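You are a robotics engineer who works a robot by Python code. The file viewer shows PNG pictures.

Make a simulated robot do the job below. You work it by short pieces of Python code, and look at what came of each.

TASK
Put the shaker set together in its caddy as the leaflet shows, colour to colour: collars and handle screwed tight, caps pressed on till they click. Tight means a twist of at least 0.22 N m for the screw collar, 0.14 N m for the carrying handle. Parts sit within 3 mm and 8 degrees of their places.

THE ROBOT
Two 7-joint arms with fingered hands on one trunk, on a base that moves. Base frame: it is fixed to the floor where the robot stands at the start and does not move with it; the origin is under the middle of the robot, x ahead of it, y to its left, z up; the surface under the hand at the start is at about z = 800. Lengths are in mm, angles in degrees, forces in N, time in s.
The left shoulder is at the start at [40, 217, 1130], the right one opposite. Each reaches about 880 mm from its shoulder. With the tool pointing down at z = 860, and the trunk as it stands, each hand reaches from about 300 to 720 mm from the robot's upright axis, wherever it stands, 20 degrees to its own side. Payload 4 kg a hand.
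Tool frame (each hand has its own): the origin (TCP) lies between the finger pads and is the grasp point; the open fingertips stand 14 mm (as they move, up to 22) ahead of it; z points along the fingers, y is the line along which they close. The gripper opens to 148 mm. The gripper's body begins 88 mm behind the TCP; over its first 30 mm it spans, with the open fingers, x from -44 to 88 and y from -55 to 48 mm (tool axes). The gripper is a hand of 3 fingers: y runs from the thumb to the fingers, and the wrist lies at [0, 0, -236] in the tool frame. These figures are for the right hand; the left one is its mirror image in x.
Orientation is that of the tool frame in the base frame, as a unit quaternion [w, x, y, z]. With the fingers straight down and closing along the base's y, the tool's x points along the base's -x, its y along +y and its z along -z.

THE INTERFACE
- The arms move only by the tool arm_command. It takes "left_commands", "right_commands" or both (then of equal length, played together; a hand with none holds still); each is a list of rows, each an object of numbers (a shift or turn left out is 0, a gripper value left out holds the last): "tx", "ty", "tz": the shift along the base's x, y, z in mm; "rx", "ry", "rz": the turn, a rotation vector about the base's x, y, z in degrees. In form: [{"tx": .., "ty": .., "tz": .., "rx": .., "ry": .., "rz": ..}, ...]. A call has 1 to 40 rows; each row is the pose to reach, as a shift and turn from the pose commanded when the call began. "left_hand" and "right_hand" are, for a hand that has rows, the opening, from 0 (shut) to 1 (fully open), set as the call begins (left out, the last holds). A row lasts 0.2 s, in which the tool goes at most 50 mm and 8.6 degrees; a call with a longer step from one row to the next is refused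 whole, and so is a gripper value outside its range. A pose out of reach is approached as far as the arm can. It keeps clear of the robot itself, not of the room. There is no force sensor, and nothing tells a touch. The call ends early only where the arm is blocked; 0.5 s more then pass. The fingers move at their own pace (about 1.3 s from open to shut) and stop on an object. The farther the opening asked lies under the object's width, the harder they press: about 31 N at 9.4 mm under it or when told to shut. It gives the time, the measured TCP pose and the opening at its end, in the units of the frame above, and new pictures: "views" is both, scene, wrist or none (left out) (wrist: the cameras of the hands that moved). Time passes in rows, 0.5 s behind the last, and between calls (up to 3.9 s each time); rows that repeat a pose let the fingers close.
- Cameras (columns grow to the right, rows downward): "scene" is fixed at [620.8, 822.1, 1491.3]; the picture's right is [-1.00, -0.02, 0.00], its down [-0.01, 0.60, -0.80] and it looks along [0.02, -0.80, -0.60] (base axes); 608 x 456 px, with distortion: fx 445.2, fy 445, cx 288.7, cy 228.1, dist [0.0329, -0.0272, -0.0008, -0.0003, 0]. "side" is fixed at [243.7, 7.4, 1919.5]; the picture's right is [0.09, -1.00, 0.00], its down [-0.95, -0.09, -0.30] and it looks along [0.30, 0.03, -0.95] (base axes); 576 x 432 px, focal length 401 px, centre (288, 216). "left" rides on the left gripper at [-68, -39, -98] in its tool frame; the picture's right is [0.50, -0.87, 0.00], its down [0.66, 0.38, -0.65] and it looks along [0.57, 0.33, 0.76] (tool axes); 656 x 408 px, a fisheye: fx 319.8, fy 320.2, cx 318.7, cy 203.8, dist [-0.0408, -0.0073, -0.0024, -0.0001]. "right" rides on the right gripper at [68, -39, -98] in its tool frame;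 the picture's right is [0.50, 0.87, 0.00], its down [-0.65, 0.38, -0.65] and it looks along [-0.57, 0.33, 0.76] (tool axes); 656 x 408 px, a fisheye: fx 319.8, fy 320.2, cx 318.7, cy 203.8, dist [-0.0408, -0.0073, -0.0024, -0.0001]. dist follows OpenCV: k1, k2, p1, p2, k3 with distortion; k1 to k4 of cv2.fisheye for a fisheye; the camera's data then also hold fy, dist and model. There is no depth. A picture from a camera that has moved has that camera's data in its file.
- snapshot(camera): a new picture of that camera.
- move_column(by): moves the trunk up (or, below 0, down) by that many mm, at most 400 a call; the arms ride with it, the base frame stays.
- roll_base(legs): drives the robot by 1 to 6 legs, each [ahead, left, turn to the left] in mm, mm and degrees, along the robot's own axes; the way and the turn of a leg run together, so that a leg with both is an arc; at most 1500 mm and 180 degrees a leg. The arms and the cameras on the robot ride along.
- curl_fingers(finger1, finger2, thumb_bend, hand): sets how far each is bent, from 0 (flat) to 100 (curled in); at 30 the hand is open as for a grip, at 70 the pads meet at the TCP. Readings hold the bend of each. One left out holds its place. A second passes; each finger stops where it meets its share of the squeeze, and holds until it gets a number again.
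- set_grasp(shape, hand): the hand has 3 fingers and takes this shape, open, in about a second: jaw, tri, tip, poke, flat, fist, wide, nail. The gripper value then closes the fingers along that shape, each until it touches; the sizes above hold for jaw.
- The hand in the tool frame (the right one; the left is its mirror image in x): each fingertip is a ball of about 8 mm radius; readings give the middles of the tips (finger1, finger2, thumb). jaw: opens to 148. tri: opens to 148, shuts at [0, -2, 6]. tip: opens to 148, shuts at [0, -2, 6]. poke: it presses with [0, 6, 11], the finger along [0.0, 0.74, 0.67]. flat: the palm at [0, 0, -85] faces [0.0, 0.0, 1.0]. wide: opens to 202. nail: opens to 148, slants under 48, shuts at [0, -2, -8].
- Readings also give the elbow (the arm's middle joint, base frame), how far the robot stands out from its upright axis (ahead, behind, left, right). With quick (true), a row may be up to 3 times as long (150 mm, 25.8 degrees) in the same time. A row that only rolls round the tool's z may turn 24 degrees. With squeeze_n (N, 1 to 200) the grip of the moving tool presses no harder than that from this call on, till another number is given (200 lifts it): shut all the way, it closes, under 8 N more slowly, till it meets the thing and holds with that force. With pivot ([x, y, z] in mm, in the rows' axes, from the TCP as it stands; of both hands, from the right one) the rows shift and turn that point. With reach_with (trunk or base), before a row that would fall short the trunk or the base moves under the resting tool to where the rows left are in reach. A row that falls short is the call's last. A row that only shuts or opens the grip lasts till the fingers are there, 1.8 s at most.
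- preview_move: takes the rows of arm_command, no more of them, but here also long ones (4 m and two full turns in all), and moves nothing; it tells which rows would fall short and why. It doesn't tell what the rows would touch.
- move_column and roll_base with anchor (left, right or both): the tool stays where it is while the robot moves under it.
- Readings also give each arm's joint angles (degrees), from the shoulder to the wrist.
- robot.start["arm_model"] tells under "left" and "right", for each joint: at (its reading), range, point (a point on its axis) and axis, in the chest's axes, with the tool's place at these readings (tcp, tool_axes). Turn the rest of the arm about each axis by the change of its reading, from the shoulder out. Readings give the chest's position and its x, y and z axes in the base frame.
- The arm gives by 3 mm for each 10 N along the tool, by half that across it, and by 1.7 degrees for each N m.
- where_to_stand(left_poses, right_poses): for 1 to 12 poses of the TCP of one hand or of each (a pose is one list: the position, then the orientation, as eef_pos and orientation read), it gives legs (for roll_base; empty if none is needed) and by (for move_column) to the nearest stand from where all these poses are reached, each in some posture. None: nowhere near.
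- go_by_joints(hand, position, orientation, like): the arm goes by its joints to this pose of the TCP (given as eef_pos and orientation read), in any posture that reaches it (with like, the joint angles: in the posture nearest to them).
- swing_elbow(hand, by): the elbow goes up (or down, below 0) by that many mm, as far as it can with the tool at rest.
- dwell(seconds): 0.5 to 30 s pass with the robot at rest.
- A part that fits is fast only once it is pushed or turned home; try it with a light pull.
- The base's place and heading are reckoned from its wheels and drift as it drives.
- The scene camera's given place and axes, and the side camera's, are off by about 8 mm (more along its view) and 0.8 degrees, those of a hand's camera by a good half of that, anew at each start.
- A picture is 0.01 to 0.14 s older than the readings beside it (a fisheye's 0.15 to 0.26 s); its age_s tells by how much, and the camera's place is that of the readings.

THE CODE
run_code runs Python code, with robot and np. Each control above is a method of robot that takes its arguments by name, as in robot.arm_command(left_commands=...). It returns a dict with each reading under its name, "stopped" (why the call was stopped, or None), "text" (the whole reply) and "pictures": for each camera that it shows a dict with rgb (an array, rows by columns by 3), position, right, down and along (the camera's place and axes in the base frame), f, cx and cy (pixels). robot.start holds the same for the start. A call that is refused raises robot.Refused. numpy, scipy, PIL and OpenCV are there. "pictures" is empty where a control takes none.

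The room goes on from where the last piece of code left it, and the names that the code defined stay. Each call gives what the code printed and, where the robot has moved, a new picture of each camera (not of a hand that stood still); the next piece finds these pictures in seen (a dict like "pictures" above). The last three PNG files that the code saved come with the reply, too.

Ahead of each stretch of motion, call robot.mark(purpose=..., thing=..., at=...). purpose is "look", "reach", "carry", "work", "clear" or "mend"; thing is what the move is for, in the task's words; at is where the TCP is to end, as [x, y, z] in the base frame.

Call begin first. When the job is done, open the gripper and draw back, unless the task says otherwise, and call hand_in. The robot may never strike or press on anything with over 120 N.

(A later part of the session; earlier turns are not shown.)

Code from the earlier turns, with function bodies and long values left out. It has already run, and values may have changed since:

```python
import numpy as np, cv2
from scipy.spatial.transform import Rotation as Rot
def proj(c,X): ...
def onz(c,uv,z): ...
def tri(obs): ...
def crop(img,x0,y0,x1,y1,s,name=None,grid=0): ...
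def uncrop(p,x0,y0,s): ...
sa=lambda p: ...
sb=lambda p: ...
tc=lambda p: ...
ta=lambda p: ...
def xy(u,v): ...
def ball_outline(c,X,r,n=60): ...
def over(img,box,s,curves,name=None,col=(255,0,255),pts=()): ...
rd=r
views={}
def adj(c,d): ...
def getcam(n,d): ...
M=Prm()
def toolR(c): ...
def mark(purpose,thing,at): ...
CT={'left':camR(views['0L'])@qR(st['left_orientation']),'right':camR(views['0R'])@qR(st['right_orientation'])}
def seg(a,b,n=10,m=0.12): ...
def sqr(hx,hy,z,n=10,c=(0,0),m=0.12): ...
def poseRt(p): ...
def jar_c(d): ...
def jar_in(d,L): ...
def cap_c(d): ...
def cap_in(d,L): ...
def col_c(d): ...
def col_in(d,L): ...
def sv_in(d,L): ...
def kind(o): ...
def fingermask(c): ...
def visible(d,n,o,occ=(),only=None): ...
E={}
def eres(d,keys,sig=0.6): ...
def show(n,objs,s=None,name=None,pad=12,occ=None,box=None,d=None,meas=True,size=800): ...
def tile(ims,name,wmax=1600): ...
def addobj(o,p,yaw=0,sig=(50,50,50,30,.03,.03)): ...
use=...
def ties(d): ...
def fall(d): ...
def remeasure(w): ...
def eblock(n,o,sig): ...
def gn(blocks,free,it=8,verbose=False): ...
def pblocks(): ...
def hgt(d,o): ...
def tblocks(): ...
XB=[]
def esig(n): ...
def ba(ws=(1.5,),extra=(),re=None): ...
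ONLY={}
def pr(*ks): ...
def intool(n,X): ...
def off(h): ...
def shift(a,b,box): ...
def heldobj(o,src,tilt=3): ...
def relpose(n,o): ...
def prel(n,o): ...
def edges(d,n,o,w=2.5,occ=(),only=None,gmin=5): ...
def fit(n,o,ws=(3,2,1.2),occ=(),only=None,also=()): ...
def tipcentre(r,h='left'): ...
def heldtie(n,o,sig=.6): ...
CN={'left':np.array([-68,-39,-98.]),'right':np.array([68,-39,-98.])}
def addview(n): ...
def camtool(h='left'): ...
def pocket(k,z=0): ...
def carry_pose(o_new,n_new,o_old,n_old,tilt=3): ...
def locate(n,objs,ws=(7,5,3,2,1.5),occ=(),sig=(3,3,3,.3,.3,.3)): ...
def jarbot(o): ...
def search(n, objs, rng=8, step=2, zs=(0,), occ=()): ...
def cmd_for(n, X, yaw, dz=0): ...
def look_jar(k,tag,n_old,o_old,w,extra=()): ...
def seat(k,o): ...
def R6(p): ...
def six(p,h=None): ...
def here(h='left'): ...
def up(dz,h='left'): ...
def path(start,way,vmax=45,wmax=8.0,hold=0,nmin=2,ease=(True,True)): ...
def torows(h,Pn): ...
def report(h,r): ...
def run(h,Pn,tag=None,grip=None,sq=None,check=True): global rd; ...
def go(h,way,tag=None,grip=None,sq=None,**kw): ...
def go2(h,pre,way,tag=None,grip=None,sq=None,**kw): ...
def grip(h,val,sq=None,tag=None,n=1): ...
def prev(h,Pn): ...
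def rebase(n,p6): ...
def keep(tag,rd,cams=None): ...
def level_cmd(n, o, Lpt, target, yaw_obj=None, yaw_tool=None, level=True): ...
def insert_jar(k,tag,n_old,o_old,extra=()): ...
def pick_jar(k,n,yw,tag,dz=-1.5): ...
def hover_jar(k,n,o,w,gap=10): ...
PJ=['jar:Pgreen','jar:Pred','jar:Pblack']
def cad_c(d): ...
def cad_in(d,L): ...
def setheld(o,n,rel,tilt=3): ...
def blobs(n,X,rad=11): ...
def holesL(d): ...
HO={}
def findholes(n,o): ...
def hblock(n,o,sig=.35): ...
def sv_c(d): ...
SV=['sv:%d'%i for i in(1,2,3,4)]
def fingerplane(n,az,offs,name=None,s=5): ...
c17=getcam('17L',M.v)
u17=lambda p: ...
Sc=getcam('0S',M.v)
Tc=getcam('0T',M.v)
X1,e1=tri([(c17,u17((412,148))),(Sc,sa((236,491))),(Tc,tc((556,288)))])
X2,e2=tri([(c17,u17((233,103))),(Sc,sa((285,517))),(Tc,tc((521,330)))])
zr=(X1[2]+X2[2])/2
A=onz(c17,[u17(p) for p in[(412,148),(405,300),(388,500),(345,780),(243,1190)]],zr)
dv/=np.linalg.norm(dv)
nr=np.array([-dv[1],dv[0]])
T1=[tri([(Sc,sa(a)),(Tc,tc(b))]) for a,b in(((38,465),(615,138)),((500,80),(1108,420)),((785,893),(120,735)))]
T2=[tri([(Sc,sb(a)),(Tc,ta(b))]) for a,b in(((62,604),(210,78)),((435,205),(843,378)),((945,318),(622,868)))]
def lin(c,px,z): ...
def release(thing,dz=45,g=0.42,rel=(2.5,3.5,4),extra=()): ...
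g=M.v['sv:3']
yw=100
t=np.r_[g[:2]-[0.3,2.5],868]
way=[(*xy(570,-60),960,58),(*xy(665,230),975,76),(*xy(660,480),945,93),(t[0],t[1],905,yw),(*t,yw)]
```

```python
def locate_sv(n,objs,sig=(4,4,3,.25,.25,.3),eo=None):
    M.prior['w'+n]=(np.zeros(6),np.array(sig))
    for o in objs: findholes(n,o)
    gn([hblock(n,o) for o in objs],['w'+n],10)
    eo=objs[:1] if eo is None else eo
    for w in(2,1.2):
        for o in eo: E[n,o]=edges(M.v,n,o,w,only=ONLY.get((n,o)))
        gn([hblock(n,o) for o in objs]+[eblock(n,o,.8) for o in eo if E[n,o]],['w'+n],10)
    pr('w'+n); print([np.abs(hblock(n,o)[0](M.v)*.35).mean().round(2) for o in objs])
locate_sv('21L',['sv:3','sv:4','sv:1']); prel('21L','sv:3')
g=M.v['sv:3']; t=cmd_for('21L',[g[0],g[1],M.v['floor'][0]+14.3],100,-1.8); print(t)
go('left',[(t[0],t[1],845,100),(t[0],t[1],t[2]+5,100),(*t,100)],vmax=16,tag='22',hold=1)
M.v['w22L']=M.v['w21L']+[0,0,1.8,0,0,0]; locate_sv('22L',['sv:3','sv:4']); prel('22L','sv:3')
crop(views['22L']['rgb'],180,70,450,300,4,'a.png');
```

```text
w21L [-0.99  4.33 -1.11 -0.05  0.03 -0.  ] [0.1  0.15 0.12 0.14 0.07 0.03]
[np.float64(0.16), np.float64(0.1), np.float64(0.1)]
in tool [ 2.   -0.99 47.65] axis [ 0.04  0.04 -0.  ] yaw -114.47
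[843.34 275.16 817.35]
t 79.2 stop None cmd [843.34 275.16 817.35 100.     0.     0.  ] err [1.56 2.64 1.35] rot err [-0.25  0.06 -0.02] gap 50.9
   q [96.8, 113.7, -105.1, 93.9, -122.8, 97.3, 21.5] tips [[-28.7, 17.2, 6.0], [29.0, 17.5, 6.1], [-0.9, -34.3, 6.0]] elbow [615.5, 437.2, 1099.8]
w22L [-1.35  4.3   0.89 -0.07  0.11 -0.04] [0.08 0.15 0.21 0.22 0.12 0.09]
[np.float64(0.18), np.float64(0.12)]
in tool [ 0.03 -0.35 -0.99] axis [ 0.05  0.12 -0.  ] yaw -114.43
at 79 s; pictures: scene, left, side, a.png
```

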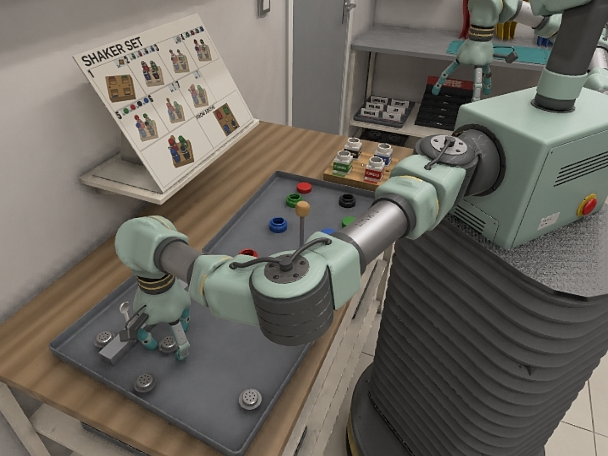

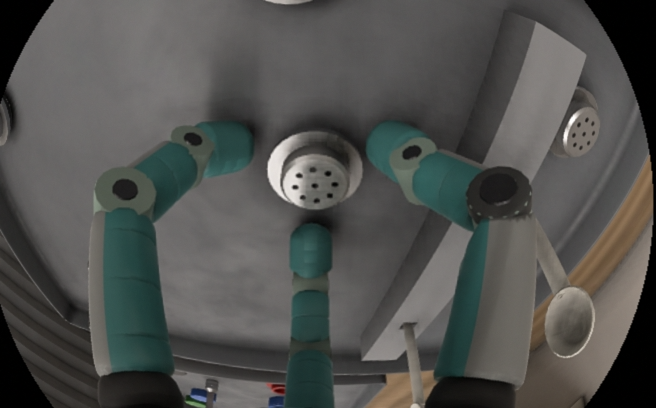

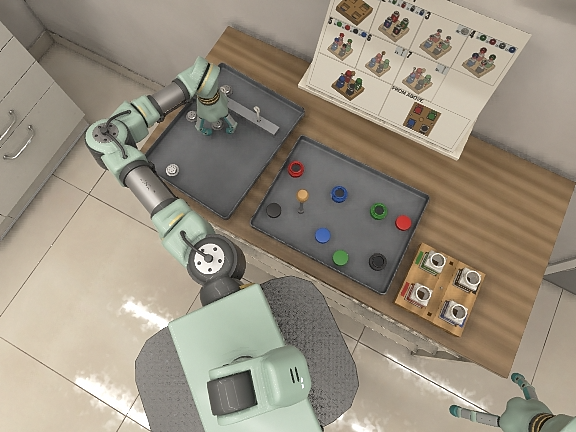

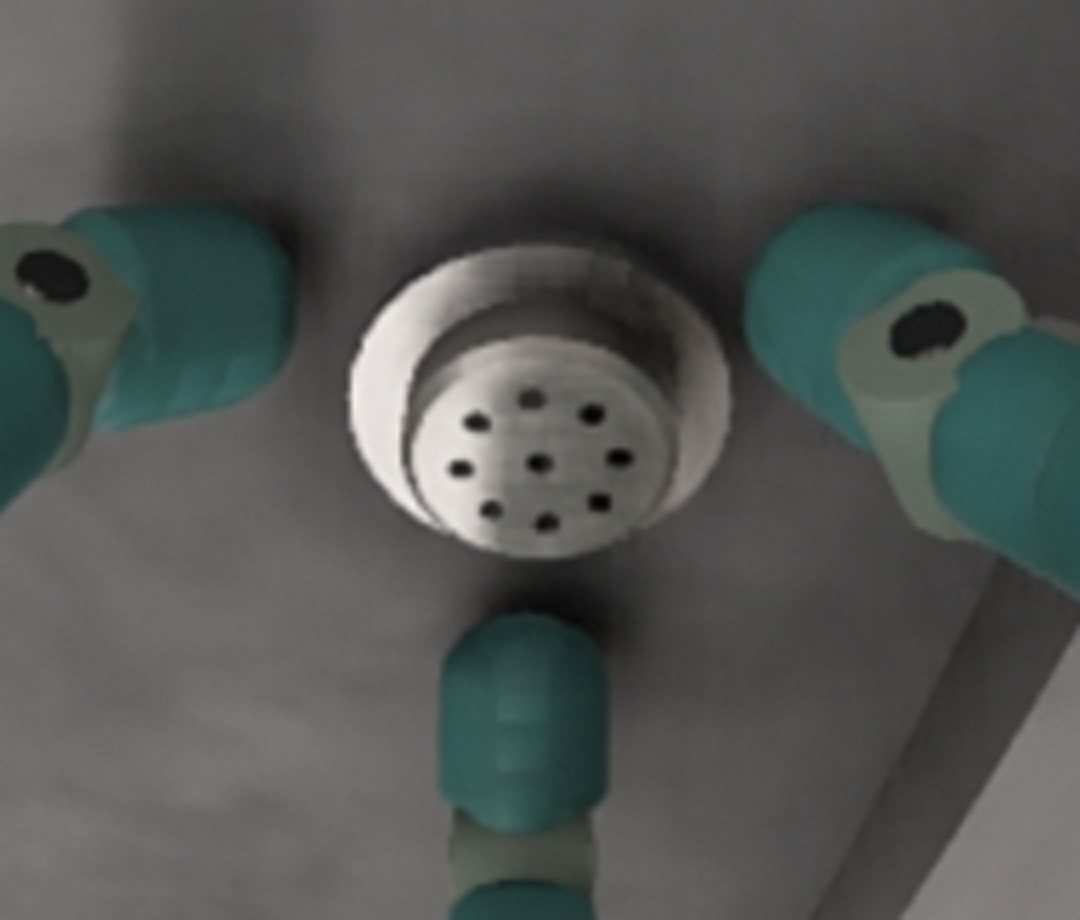

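```python
def fit_sv(n,o,src,tilt=4):
    if src is not None: M.add(o,M.v[src] if isinstance(src,str) else src,[50,50,50,30,tilt,tilt])
    findholes(n,o); gn([hblock(n,o)],[o],10)
    for w in(3,2,1.2):
        E[n,o]=edges(M.v,n,o,w); gn([hblock(n,o)]+([eblock(n,o,.8)] if E[n,o] else []),[o],10)
    print('fit',n,o,M.v[o],M.sd[o],len(HO[n,o][0]),np.abs(hblock(n,o)[0](M.v)*.35).mean().round(2)); prel(n,o)
grip('left',0,10,'23')
M.v['w23L']=M.v['w22L'].copy(); fit_sv('23L','sv:h23','sv:3'); print(tipcentre(rd))
show('23L',['sv:h23'],box=(210,90,420,290),s=5,name='a.png');
```

```text
t 80.1 stop None cmd [843.34 275.16 817.35 100.     0.     0.  ] err [2.06 2.94 1.45] rot err [-0.4  -0.12 -0.02] gap 33.9
   q [96.8, 113.8, -105.1, 93.9, -122.9, 97.2, 21.6] tips [[-23.0, 14.6, 6.0], [21.7, 13.1, 6.4], [0.1, -24.3, 5.8]] elbow [615.5, 437.2, 1099.8]
fit 23L sv:h23 [837.77 276.57 819.25 -10.35   0.05   0.38] [0.13 0.27 0.38 0.49 0.57 0.43] 9 0.08
in tool [ 2.11  4.66 -0.99] axis [ 0.16 -0.25 -0.  ] yaw -110.3
(array([-1.07,  1.31]), np.float64(25.640290964434158), np.float64(6.066666666666666))
at 80 s; pictures: scene, left, side, a.png
```

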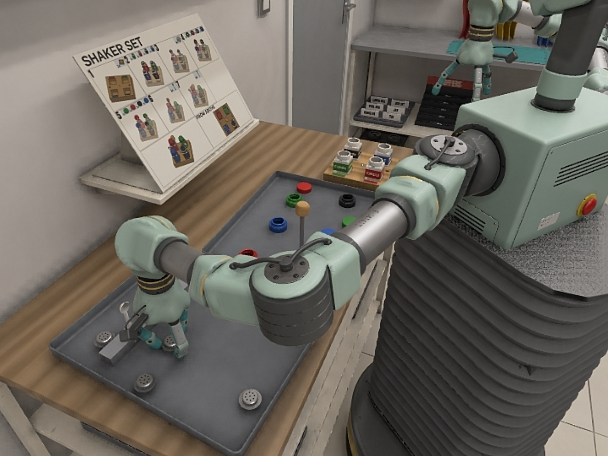

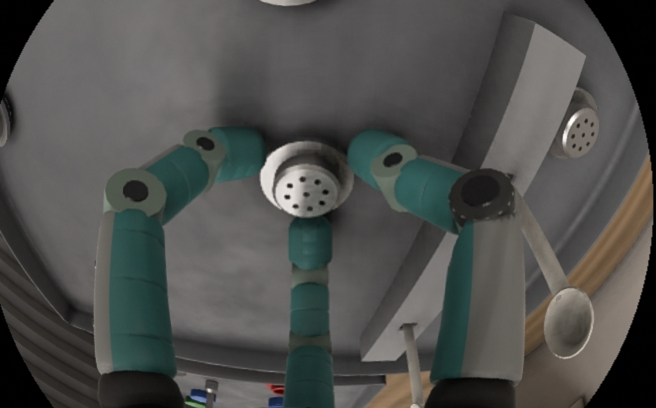

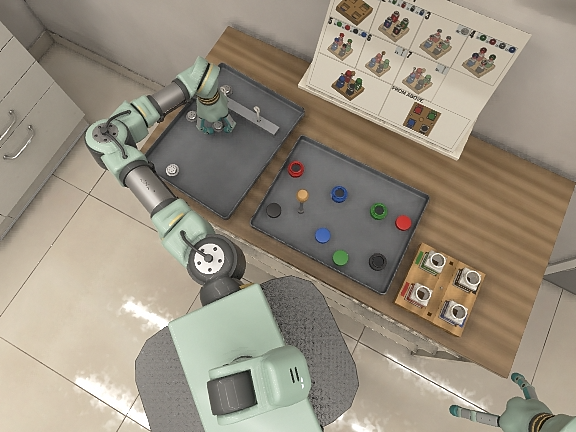

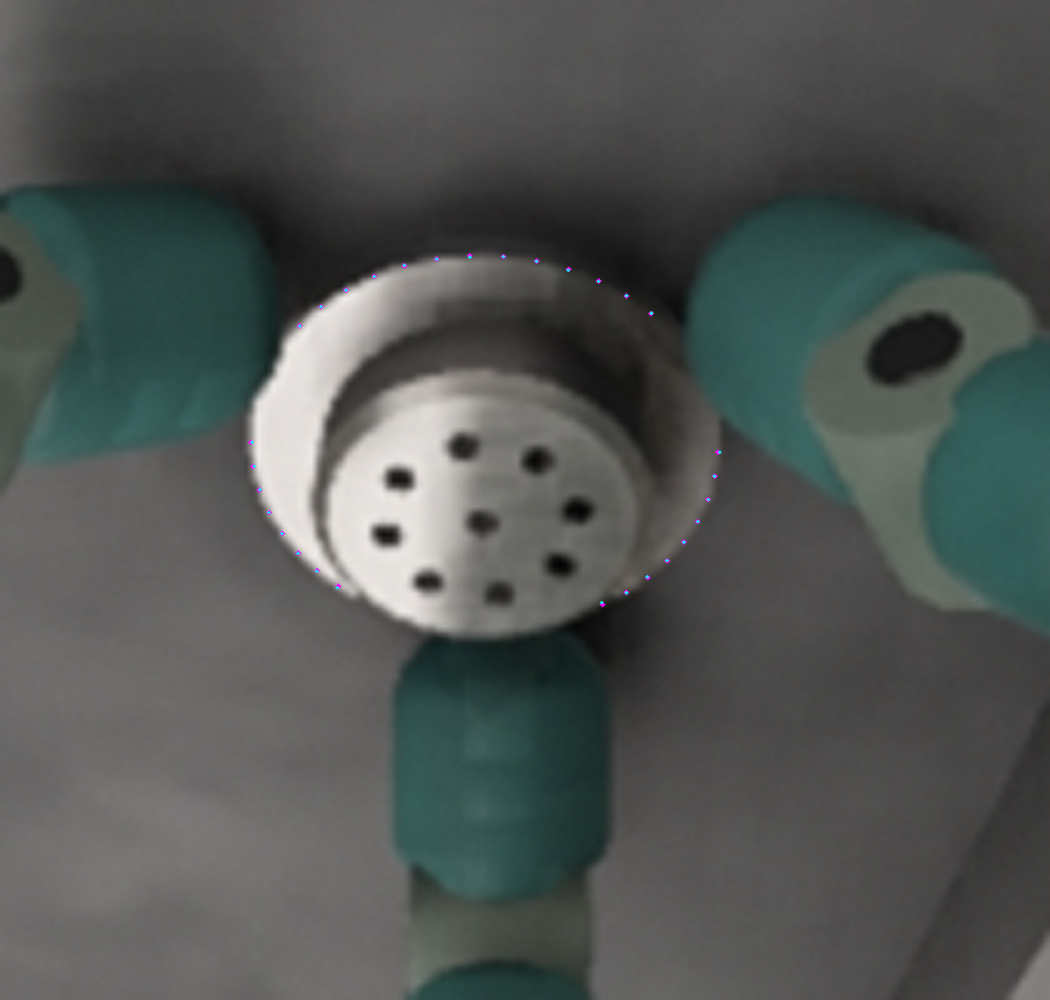

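```python
sn=robot.snapshot(camera='left'); c2=sn['pictures']['left']
print(shift(views['23L']['rgb'],c2['rgb'],(270,150,345,215)),c2['age_s'])
crop(c2['rgb'],210,90,420,290,5,'a.png');
```

```text
(array([0., 0.], dtype=float32), 0.9999709616802513) 0.187
at 80 s; pictures: a.png
```

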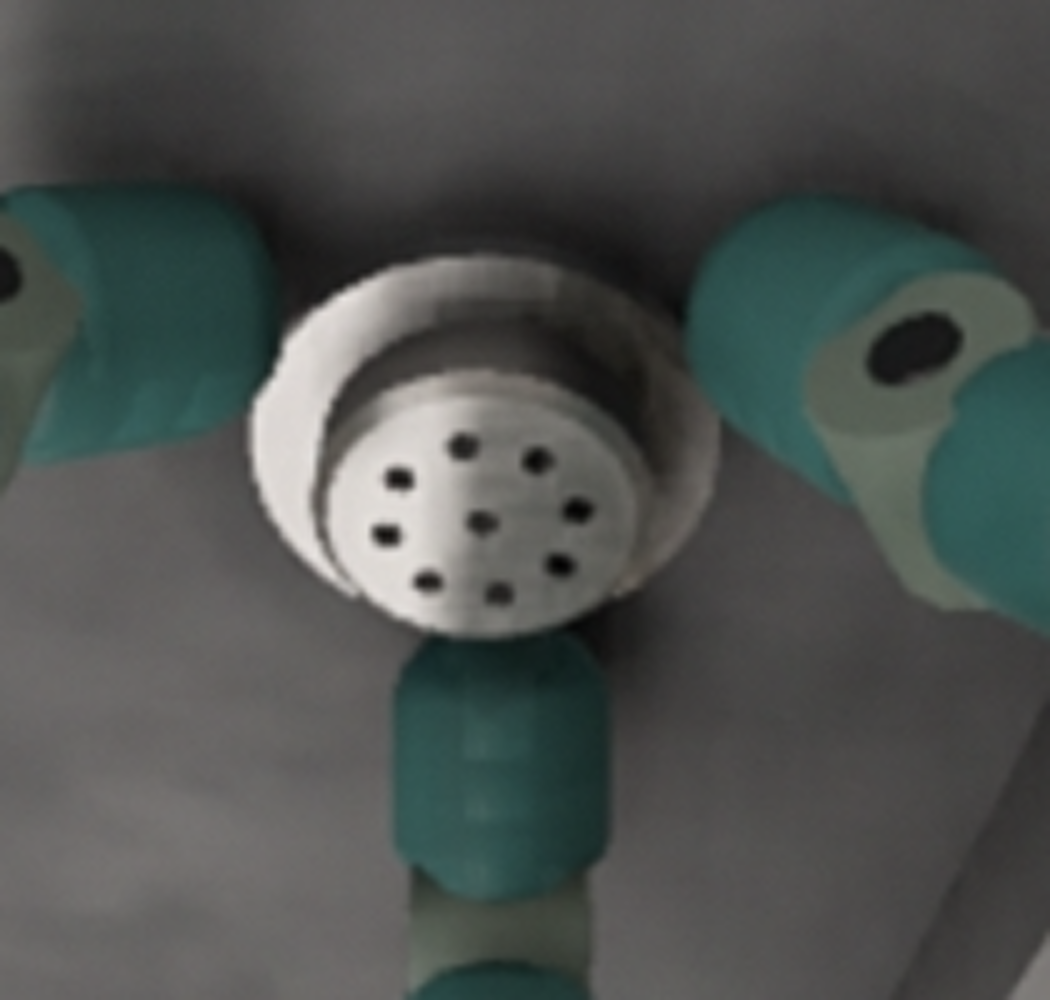

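```python
def dwell(t,tag,h='left'):
    global rd
    r=robot.dwell(seconds=t); rd=r; report(h,r); keep(tag,r,robot.snapshot(camera=h)['pictures'])
dwell(0.5,'24')
M.v['w24L']=M.v['w22L'].copy(); fit_sv('24L','sv:h24','sv:h23'); print(tipcentre(rd))
show('24L',['sv:h24'],box=(210,90,420,290),s=5,name='a.png');
```

```text
t 80.6 stop None cmd [843.34 275.16 817.35 100.     0.     0.  ] err [0.46 2.14 0.75] rot err [-0.32 -0.03 -0.02] gap 34.6
   q [96.9, 113.8, -105.2, 94.0, -122.8, 97.2, 21.7] tips [[-21.5, 13.8, 5.2], [20.9, 12.0, 4.6], [0.0, -23.2, 5.1]] elbow [615.5, 437.2, 1099.8]
fit 24L sv:h24 [837.62 276.08 819.4   -9.27  -0.19   0.29] [0.15 0.31 0.42 0.49 0.59 0.44] 9 0.12
in tool [ 2.57  4.89 -1.14] axis [-0.09 -0.2  -0.  ] yaw -109.22
(array([-0.8 ,  1.08]), np.float64(24.293966948519394), np.float64(4.966666666666667))
at 81 s; pictures: scene, side, a.png
```

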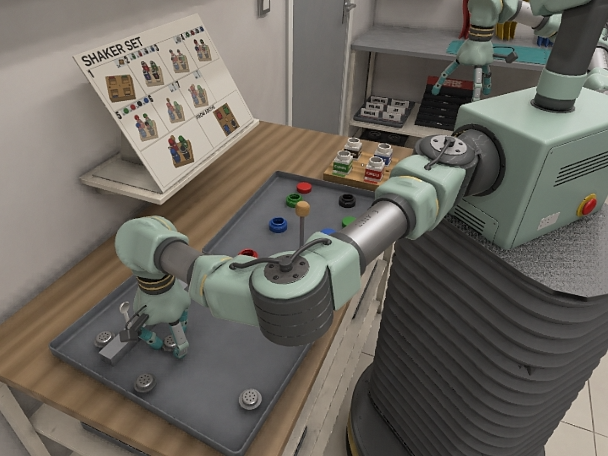

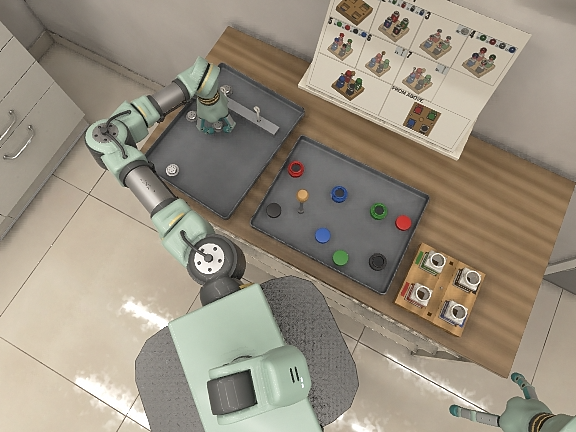

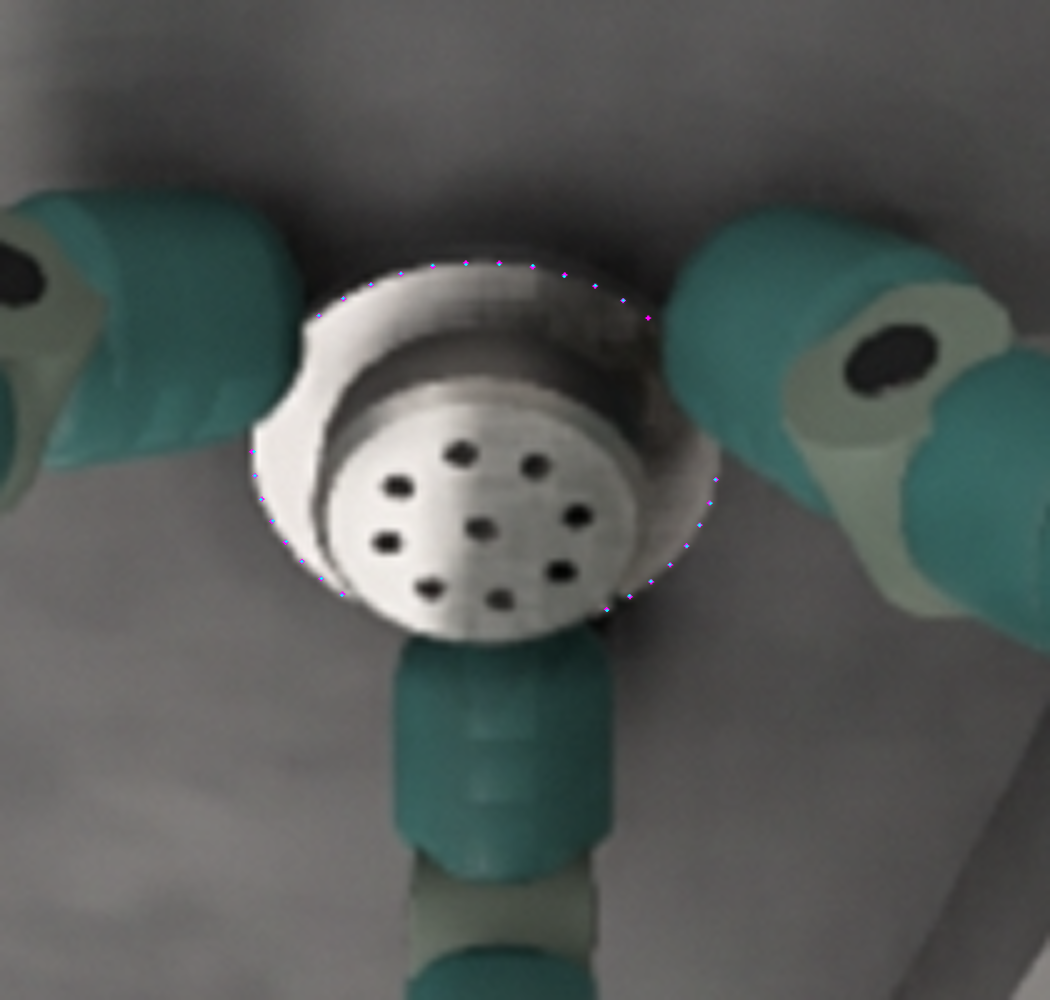

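```python
def toolcam(n):
    c=dict(views[n]); c['position']=CN['left'].copy(); c['right'],c['down'],c['along']=CT['left']; return adj(c,M.v['dleft'])
ims=[]
for n in('1L','17L','22L','19L','24L'):
    c=toolcam(n); T_=np.array(views[n]['rd']['left_fingertips']); row=[]
    for X in T_:
        m=proj(c,X)[0].astype(int); row.append(over(np.clip(c['rgb']*1.4,0,255).astype(np.uint8),(m[0]-45,m[1]-45,m[0]+45,m[1]+45),4,[ball_outline(c,X,8)]))
    ims.append(np.vstack(row))
tile(ims,'a.png',1900)
crop(seen['scene']['rgb'],130,305,205,370,12,'b.png');
```

```text
at 81 s; pictures: a.png, b.png
```

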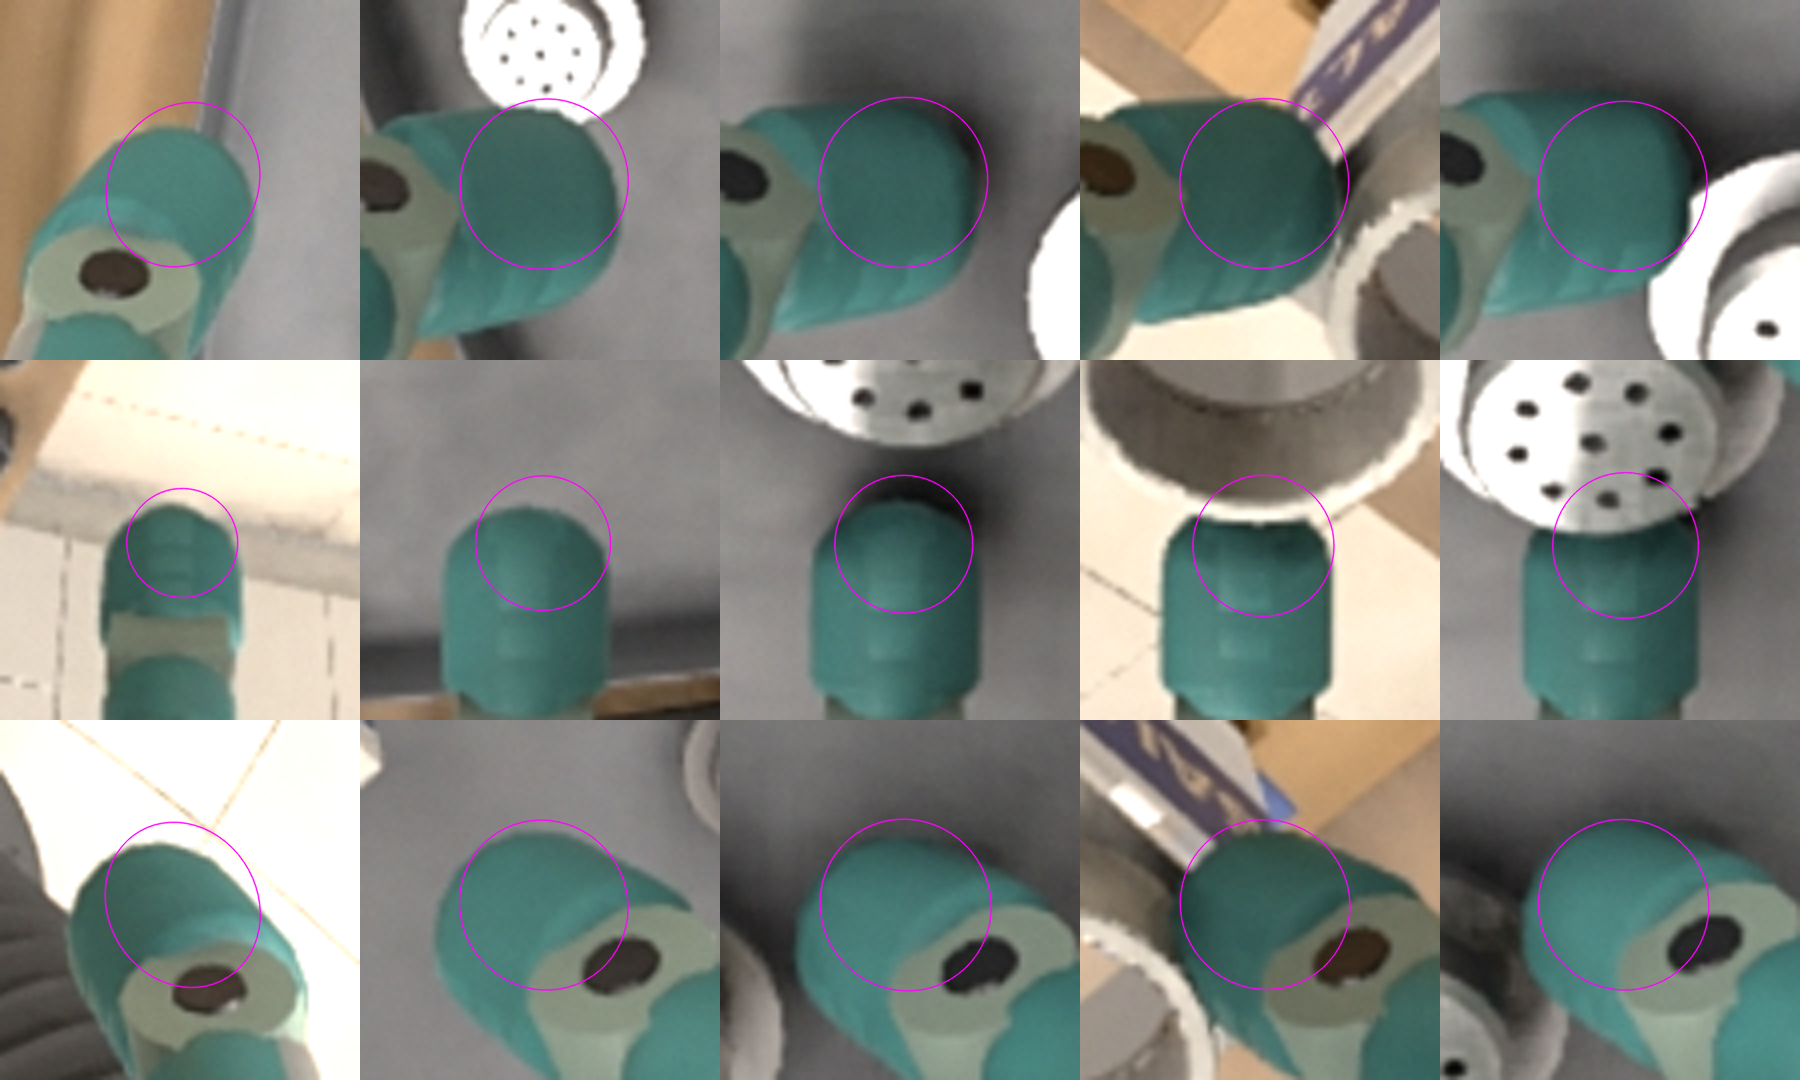

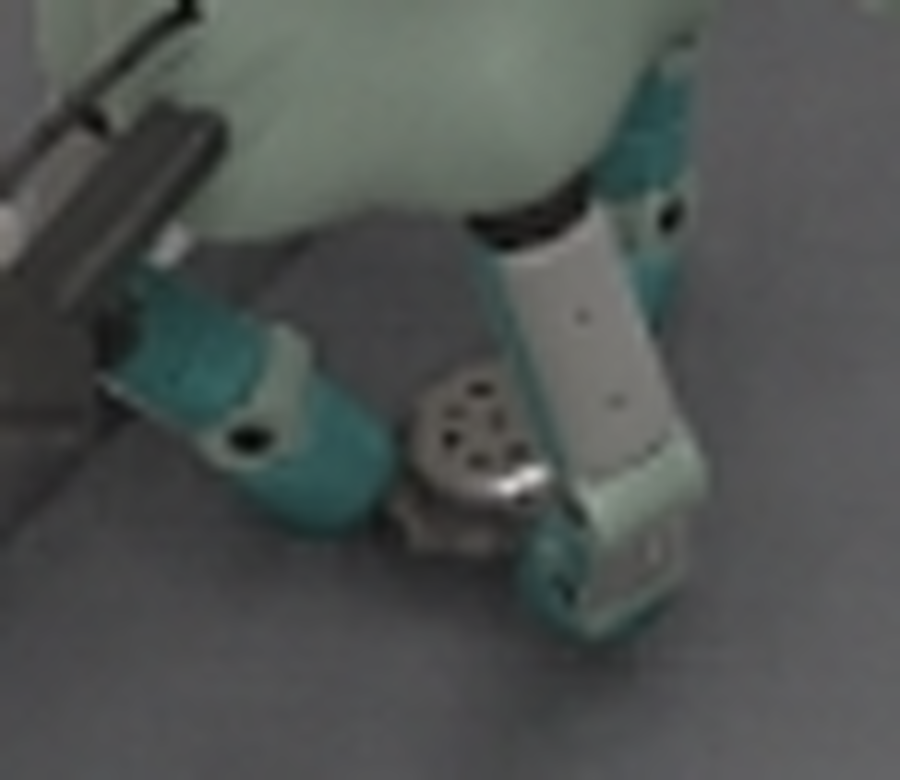

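```python
mark('mend','sieve',[838.9,271.8,812.5])
g=M.v['sv:h24']; a=here(); t=cmd_for('24L',g,100); print(t)
go2('left',[a,(t[0],t[1],a[2],100)],[(t[0],t[1],a[2]-5,100)],grip=0.35,tag='25',vmax=3,hold=1)
M.v['w25L']=M.v['w22L'].copy(); M.add('sv:3b',M.v['sv:h24'],[50,50,50,30,.03,.03]); M.v['sv:3b'][2]=M.v['sv:4'][2]; M.v['sv:3b'][4:]=0
M.prior['sv:3b'][0][:]=M.v['sv:3b']; M.prior['sv:3b'][1][2]=0.05
findholes('25L','sv:3b'); findholes('25L','sv:4'); M.prior['w25L']=(M.v['w22L'].copy(),np.array([.5,.5,3,.1,.1,.1]))
for w in(3,1.5):
    E['25L','sv:3b']=edges(M.v,'25L','sv:3b',w); gn([hblock('25L','sv:3b'),hblock('25L','sv:4'),eblock('25L','sv:3b',.8)],['w25L','sv:3b'],10)
pr('w25L','sv:3b'); prel('25L','sv:3b')
show('25L',['sv:3b'],box=(180,90,450,300),s=4,name='a.png');
```

```text
[838.97 271.78 818.51]
t 83.2 stop None cmd [838.97 271.78 812.35 100.     0.     0.  ] err [-0.67  0.62  6.35] rot err [-0.4  -0.12 -0.02] gap 52.0
   q [96.8, 113.9, -105.3, 95.3, -122.9, 96.9, 23.1] tips [[-29.1, 16.4, 5.9], [30.5, 18.0, 6.5], [-0.1, -34.0, 5.7]] elbow [616.9, 437.2, 1101.0]
w25L [-1.89  3.03  5.98 -0.08  0.05 -0.15] [0.28 0.27 0.24 0.1  0.09 0.09]
sv:3b [836.25 272.99 819.23  -7.03   0.     0.  ] [0.33 0.26 0.05 0.45 0.03 0.03]
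in tool [ 1.66  1.13 -0.89] axis [ 0.06  0.07 -0.  ] yaw -106.89
at 83 s; pictures: scene, left, side, a.png
```

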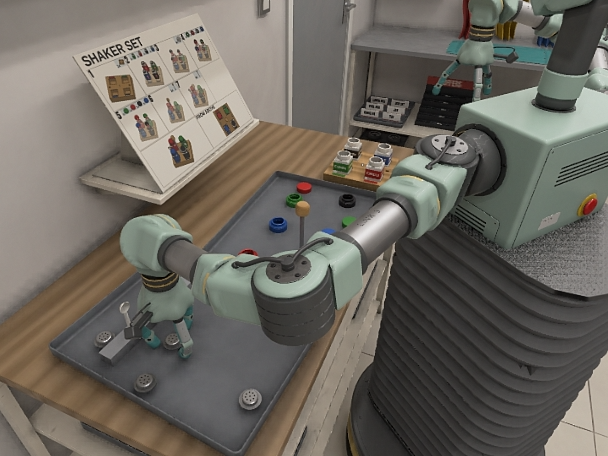

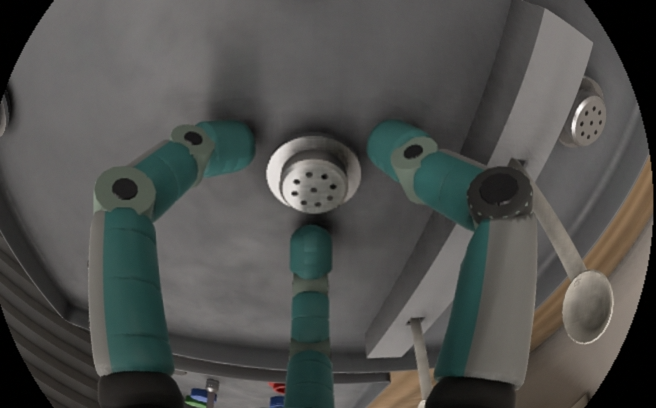

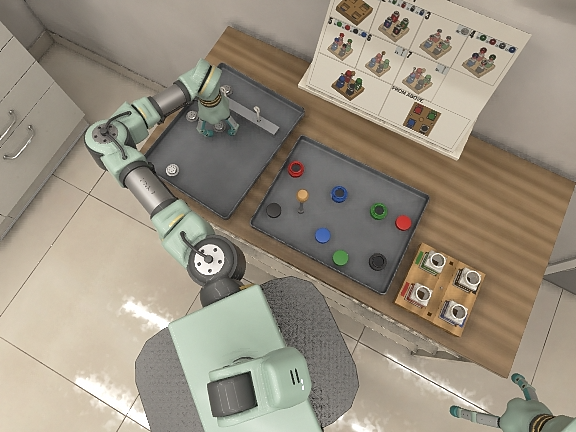

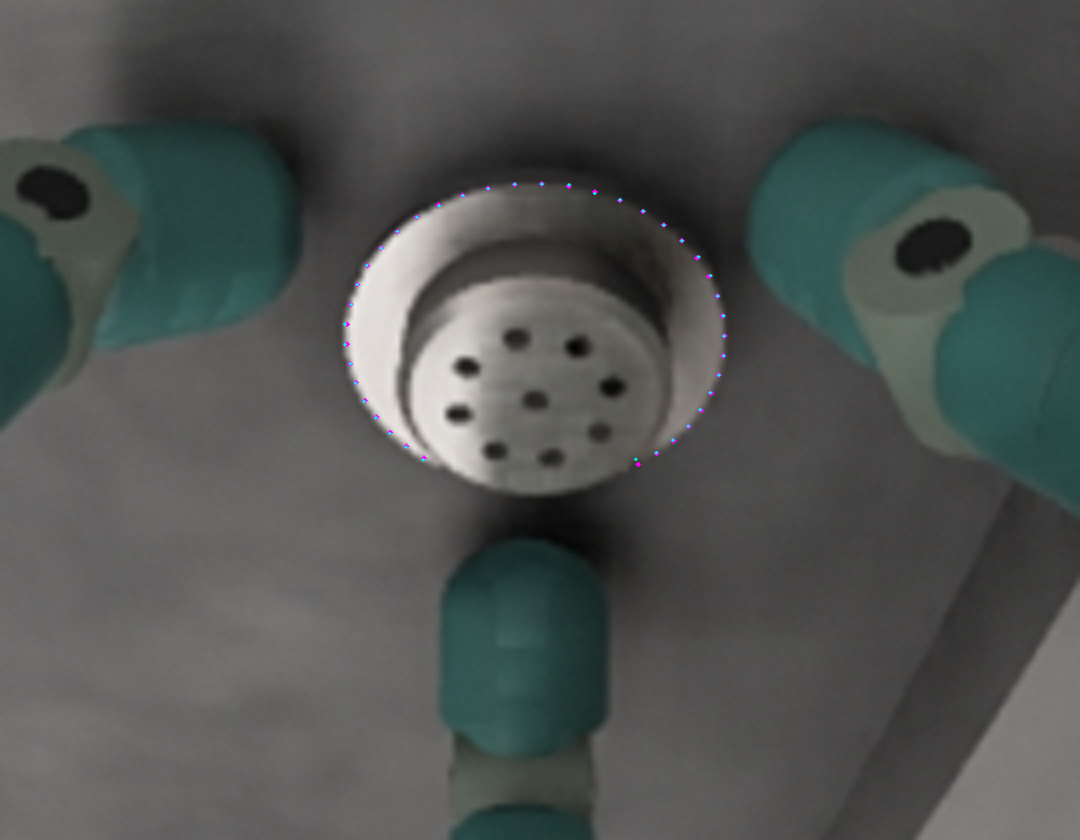

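```python
XB[:]=[b for b in XB if not(len(b[1])==2 and b[1][0].startswith('jar:h'))]
for n,L in(('21L',['sv:3']),('22L',['sv:3'])):
    use[n]=L
    for (m,o) in HO:
        if m==n: XB.append(hblock(m,o))
for n in use:
    if n[-1]=='L': M.prior['w'+n]=(np.zeros(6),np.array([1.3,1.3,1.6,.15,.15,.2]))
for n in('8L','12L','16L'): M.prior['w'+n][1][2]=4
print(ba((1.3,),re=['21L','22L'])); pr('dleft','floor','cad:',*SV,*['w'+n for n in use if n[-1]=='L']); print(camtool())
for n,o in(('4L','jar:h4'),('6L','jar:h6'),('11L','jar:h11'),('15L','jar:h15'),('19L','jar:h19')): prel(n,o); print(tipcentre(views[n]['rd']))
```

```text
1302.3719578811792
dleft [ 1.98 -3.32  0.34  0.7  -0.23  0.14] [0.53 0.58 0.62 0.04 0.05 0.05]
floor [803.19] [0.59]
cad: [ 409.37 -381.63  832.21  -23.24   -0.      0.01] [0.44 0.45 0.56 0.07 0.03 0.03]
sv:1 [685.47 391.46 818.76  10.72   0.     0.  ] [0.61 0.62 0.61 0.45 0.03 0.03]
sv:2 [868.63 362.44 818.73   9.38   0.    -0.  ] [0.65 0.66 0.61 0.51 0.03 0.03]
sv:3 [846.79 280.43 818.77 -14.76   0.     0.  ] [0.6  0.61 0.61 0.25 0.03 0.03]
sv:4 [970.84 270.44 818.76  -6.93   0.    -0.  ] [0.71 0.68 0.61 0.43 0.03 0.03]
w1L [-0.94  0.37 -1.47  0.21  0.15  0.09] [0.81 0.76 0.62 0.08 0.1  0.06]
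w2L [-0.41 -1.36 -0.85 -0.04 -0.01  0.02] [0.42 0.43 0.4  0.05 0.07 0.05]
w3L [-0.68 -0.54  1.48  0.03  0.14 -0.  ] [0.41 0.42 0.39 0.05 0.07 0.05]
w4L [-0.9  -0.57  0.72 -0.02 -0.02 -0.03] [0.42 0.43 0.4  0.05 0.08 0.06]
w5L [-0.56 -0.07 -1.26 -0.09 -0.09 -0.04] [0.42 0.46 0.42 0.05 0.08 0.06]
w6L [-0.93  0.26 -0.63  0.12  0.04  0.11] [0.41 0.42 0.45 0.08 0.1  0.07]
w7L [ 0.01  1.11  0.59  0.11 -0.03 -0.06] [0.4  0.41 0.44 0.07 0.09 0.07]
w8L [-0.53  0.83  3.76  0.04 -0.   -0.03] [0.4  0.4  0.47 0.08 0.09 0.07]
w11L [1.03 0.75 0.61 0.12 0.02 0.04] [0.41 0.42 0.46 0.08 0.07 0.07]
w12L [-0.07  0.7   3.58  0.06 -0.02  0.05] [0.41 0.41 0.45 0.08 0.07 0.07]
w15L [ 0.74  0.79  0.75  0.04 -0.2   0.19] [0.46 0.46 0.47 0.08 0.08 0.07]
w16L [ 0.18  0.09  1.17 -0.03 -0.05 -0.21] [0.45 0.45 0.46 0.08 0.08 0.08]
w19L [-0.61  0.57 -0.29 -0.05 -0.1  -0.08] [0.47 0.46 0.47 0.11 0.12 0.11]
w9L [ 0.45  1.25 -1.39 -0.02  0.11 -0.03] [0.4  0.44 0.43 0.05 0.06 0.06]
w13L [ 0.54  0.02 -0.21  0.05  0.07  0.14] [0.4  0.4  0.42 0.05 0.07 0.06]
w17L [ 1.29  0.03 -1.06 -0.12  0.   -0.11] [0.45 0.45 0.43 0.05 0.06 0.05]
w10L [ 0.29  1.15  0.07 -0.01 -0.   -0.02] [0.4  0.58 0.52 0.06 0.09 0.09]
w14L [-0.84 -0.64  0.94  0.    0.04  0.14] [0.39 0.39 0.44 0.06 0.11 0.06]
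w18L [ 0.41 -0.82  0.39  0.02 -0.02 -0.12] [0.49 0.52 0.58 0.14 0.14 0.12]
w21L [ 1.22  0.12 -1.05 -0.02 -0.02 -0.  ] [0.49 0.5  0.43 0.12 0.09 0.06]
w22L [ 0.88  0.04  0.63 -0.02  0.02  0.  ] [0.49 0.5  0.45 0.14 0.11 0.1 ]
[-68.99 -41.86 -95.57]
in tool [-4.24 -2.05 -1.58] axis [ 0.09 -0.01 -0.  ] yaw 17.4
(array([1.18, 0.61]), np.float64(28.751777579826324), np.float64(5.266666666666667))
in tool [-4.17 -1.83 -1.3 ] axis [ 0.42  0.56 -0.  ] yaw 17.82
(array([1.11, 1.26]), np.float64(28.38113837997569), np.float64(5.433333333333333))
in tool [-4.92 -3.41 -1.22] axis [ 0.05  0.44 -0.  ] yaw 16.93
(array([0.28, 0.33]), np.float64(28.235469835994785), np.float64(5.3999999999999995))
in tool [-3.5   0.17 -1.68] axis [-1.46  3.04 -0.  ] yaw 6.81
(array([1.13, 3.76]), np.float64(27.97254797670159), np.float64(5.066666666666666))
in tool [-3.6  -2.55 -0.45] axis [ 0.06  0.69 -0.  ] yaw -72.7
(array([1.39, 1.18]), np.float64(27.832381843881098), np.float64(5.8))
at 83 s; pictures: none, as the robot has not moved
```

```python
M.v['w25L'][:]=[0.3,-0.5,5.7,0,0,0]; M.prior['w25L']=(M.v['w25L'].copy(),np.array([1,1,3,.15,.15,.15]))
M.v['sv:3b'][:3]=[841,274,M.v['sv:4'][2]]; M.prior['sv:3b'][0][:]=M.v['sv:3b']
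for w in(3,1.5):
    gn([hblock('25L','sv:3b'),hblock('25L','sv:4')],['w25L','sv:3b'],10)
    E['25L','sv:3b']=edges(M.v,'25L','sv:3b',w); gn([hblock('25L','sv:3b'),hblock('25L','sv:4'),eblock('25L','sv:3b',.8)],['w25L','sv:3b'],10)
pr('w25L','sv:3b'); prel('25L','sv:3b')
g=M.v['sv:3b']; t=g[:3]-M.v['w25L'][:3]; t[2]=817.6; print(t)
go2('left',[(*here()[:2],817.9,100),(*t,100)],[])
grip('left',0,10,'26',n=2)
M.v['w26L']=M.v['w25L']*[1,1,0,1,1,1]+[0,0,.6,0,0,0]; fit_sv('26L','sv:h26','sv:3b'); print(tipcentre(rd))
show('26L',['sv:h26'],box=(210,90,420,290),s=5,name='a.png');
```

```text
w25L [ 0.27 -1.4   5.61 -0.02 -0.06 -0.05] [0.39 0.41 0.27 0.14 0.12 0.14]
sv:3b [840.65 273.82 818.76  -7.11   0.     0.  ] [0.43 0.38 0.05 0.47 0.03 0.03]
in tool [-3.14 -1.99 -0.8 ] axis [ 0.02 -0.06 -0.  ] yaw -107.07
[840.38 275.22 817.6 ]
t 84.3 stop None cmd [840.38 275.22 817.6  100.     0.     0.  ] err [ 0.32 -0.22  2.6 ] rot err [-0.18  0.15 -0.02] gap 51.8
   q [96.3, 113.9, -104.7, 94.7, -122.6, 97.3, 22.2] tips [[-31.8, 19.0, 6.5], [31.2, 18.3, 7.2], [-0.1, -34.0, 5.7]] elbow [614.1, 437.9, 1101.5]
t 85.8 stop None cmd [840.38 275.22 817.6  100.     0.     0.  ] err [0.92 0.18 1.2 ] rot err [-0.26  0.22 -0.02] gap 31.4
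   q [96.3, 114.0, -104.9, 94.7, -122.5, 97.1, 22.2] tips [[-23.3, 13.9, 5.9], [22.1, 11.7, 6.0], [-0.2, -19.6, 6.5]] elbow [615.0, 439.1, 1100.9]
fit 26L sv:h26 [835.79 274.61 818.65  -3.86   0.07   0.36] [0.17 0.35 0.48 0.49 0.63 0.48] 9 0.14
in tool [-1.61  4.65 -0.45] axis [ 0.15 -0.4  -0.  ] yaw -103.81
(array([-1.  ,  4.56]), np.float64(24.176493306212908), np.float64(6.133333333333333))
at 86 s; pictures: scene, left, side, a.png
```

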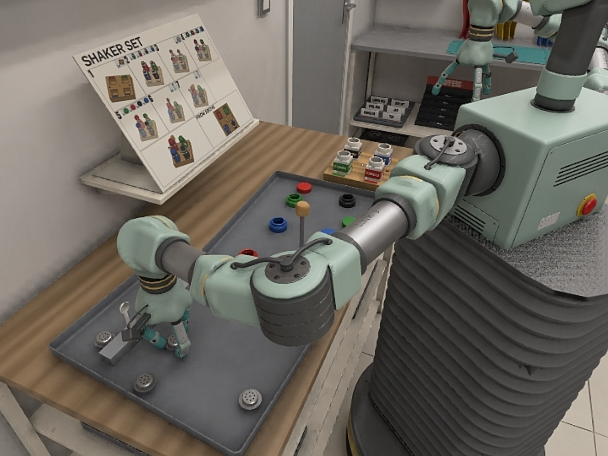

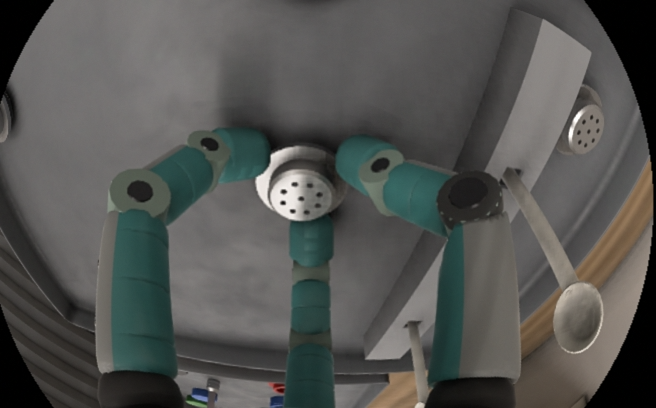

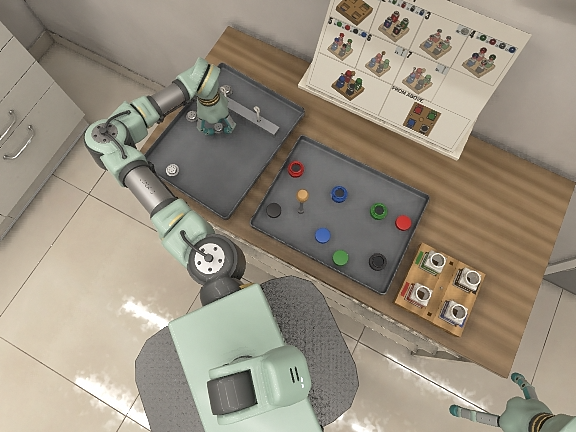

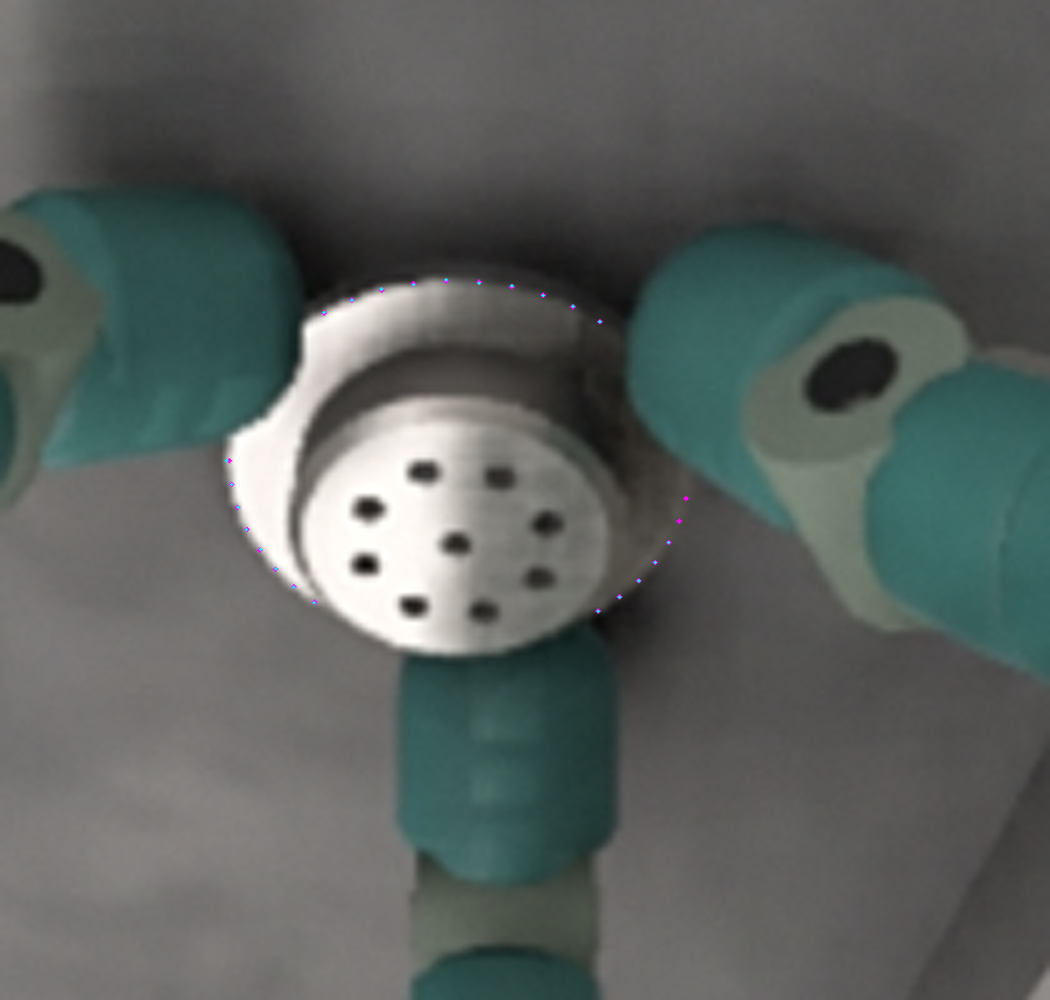

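```python
mark('carry','sieve',[472,-357,896])
go2('left',[up(3),up(9)],[up(25)],tag='27',vmax=10)
M.v['w27L'][:]=[0.3,-1,-0.7,0,0,0]; setheld('sv:h27','27L',relpose('26L','sv:h26'),4); fit_sv('27L','sv:h27',None); print(tipcentre(rd))
show('27L',['sv:h27'],box=(210,90,420,290),s=5,name='a.png');
```

```text
t 87.5 stop None cmd [840.38 275.22 842.6  100.     0.     0.  ] err [ 0.92 -0.02 -0.1 ] rot err [-0.26  0.22 -0.02] gap 12.6
   q [93.4, 114.3, -99.0, 95.5, -123.0, 101.1, 20.5] tips [[-14.0, 7.9, 6.2], [13.2, 7.1, 6.4], [0.0, -11.9, 6.3]] elbow [614.3, 439.1, 1107.3]
fit 27L sv:h27 [837.89 288.34 844.39 -20.35   2.37   1.51] [0.23 0.46 0.73 1.05 1.98 1.57] 4 1.03
in tool [-14.39   0.3   -2.49] axis [ 2.59 -1.08 -0.  ] yaw -120.31
(array([-0.55,  2.56]), np.float64(14.474287696969839), np.float64(6.300000000000001))
at 87 s; pictures: scene, left, side, a.png
```

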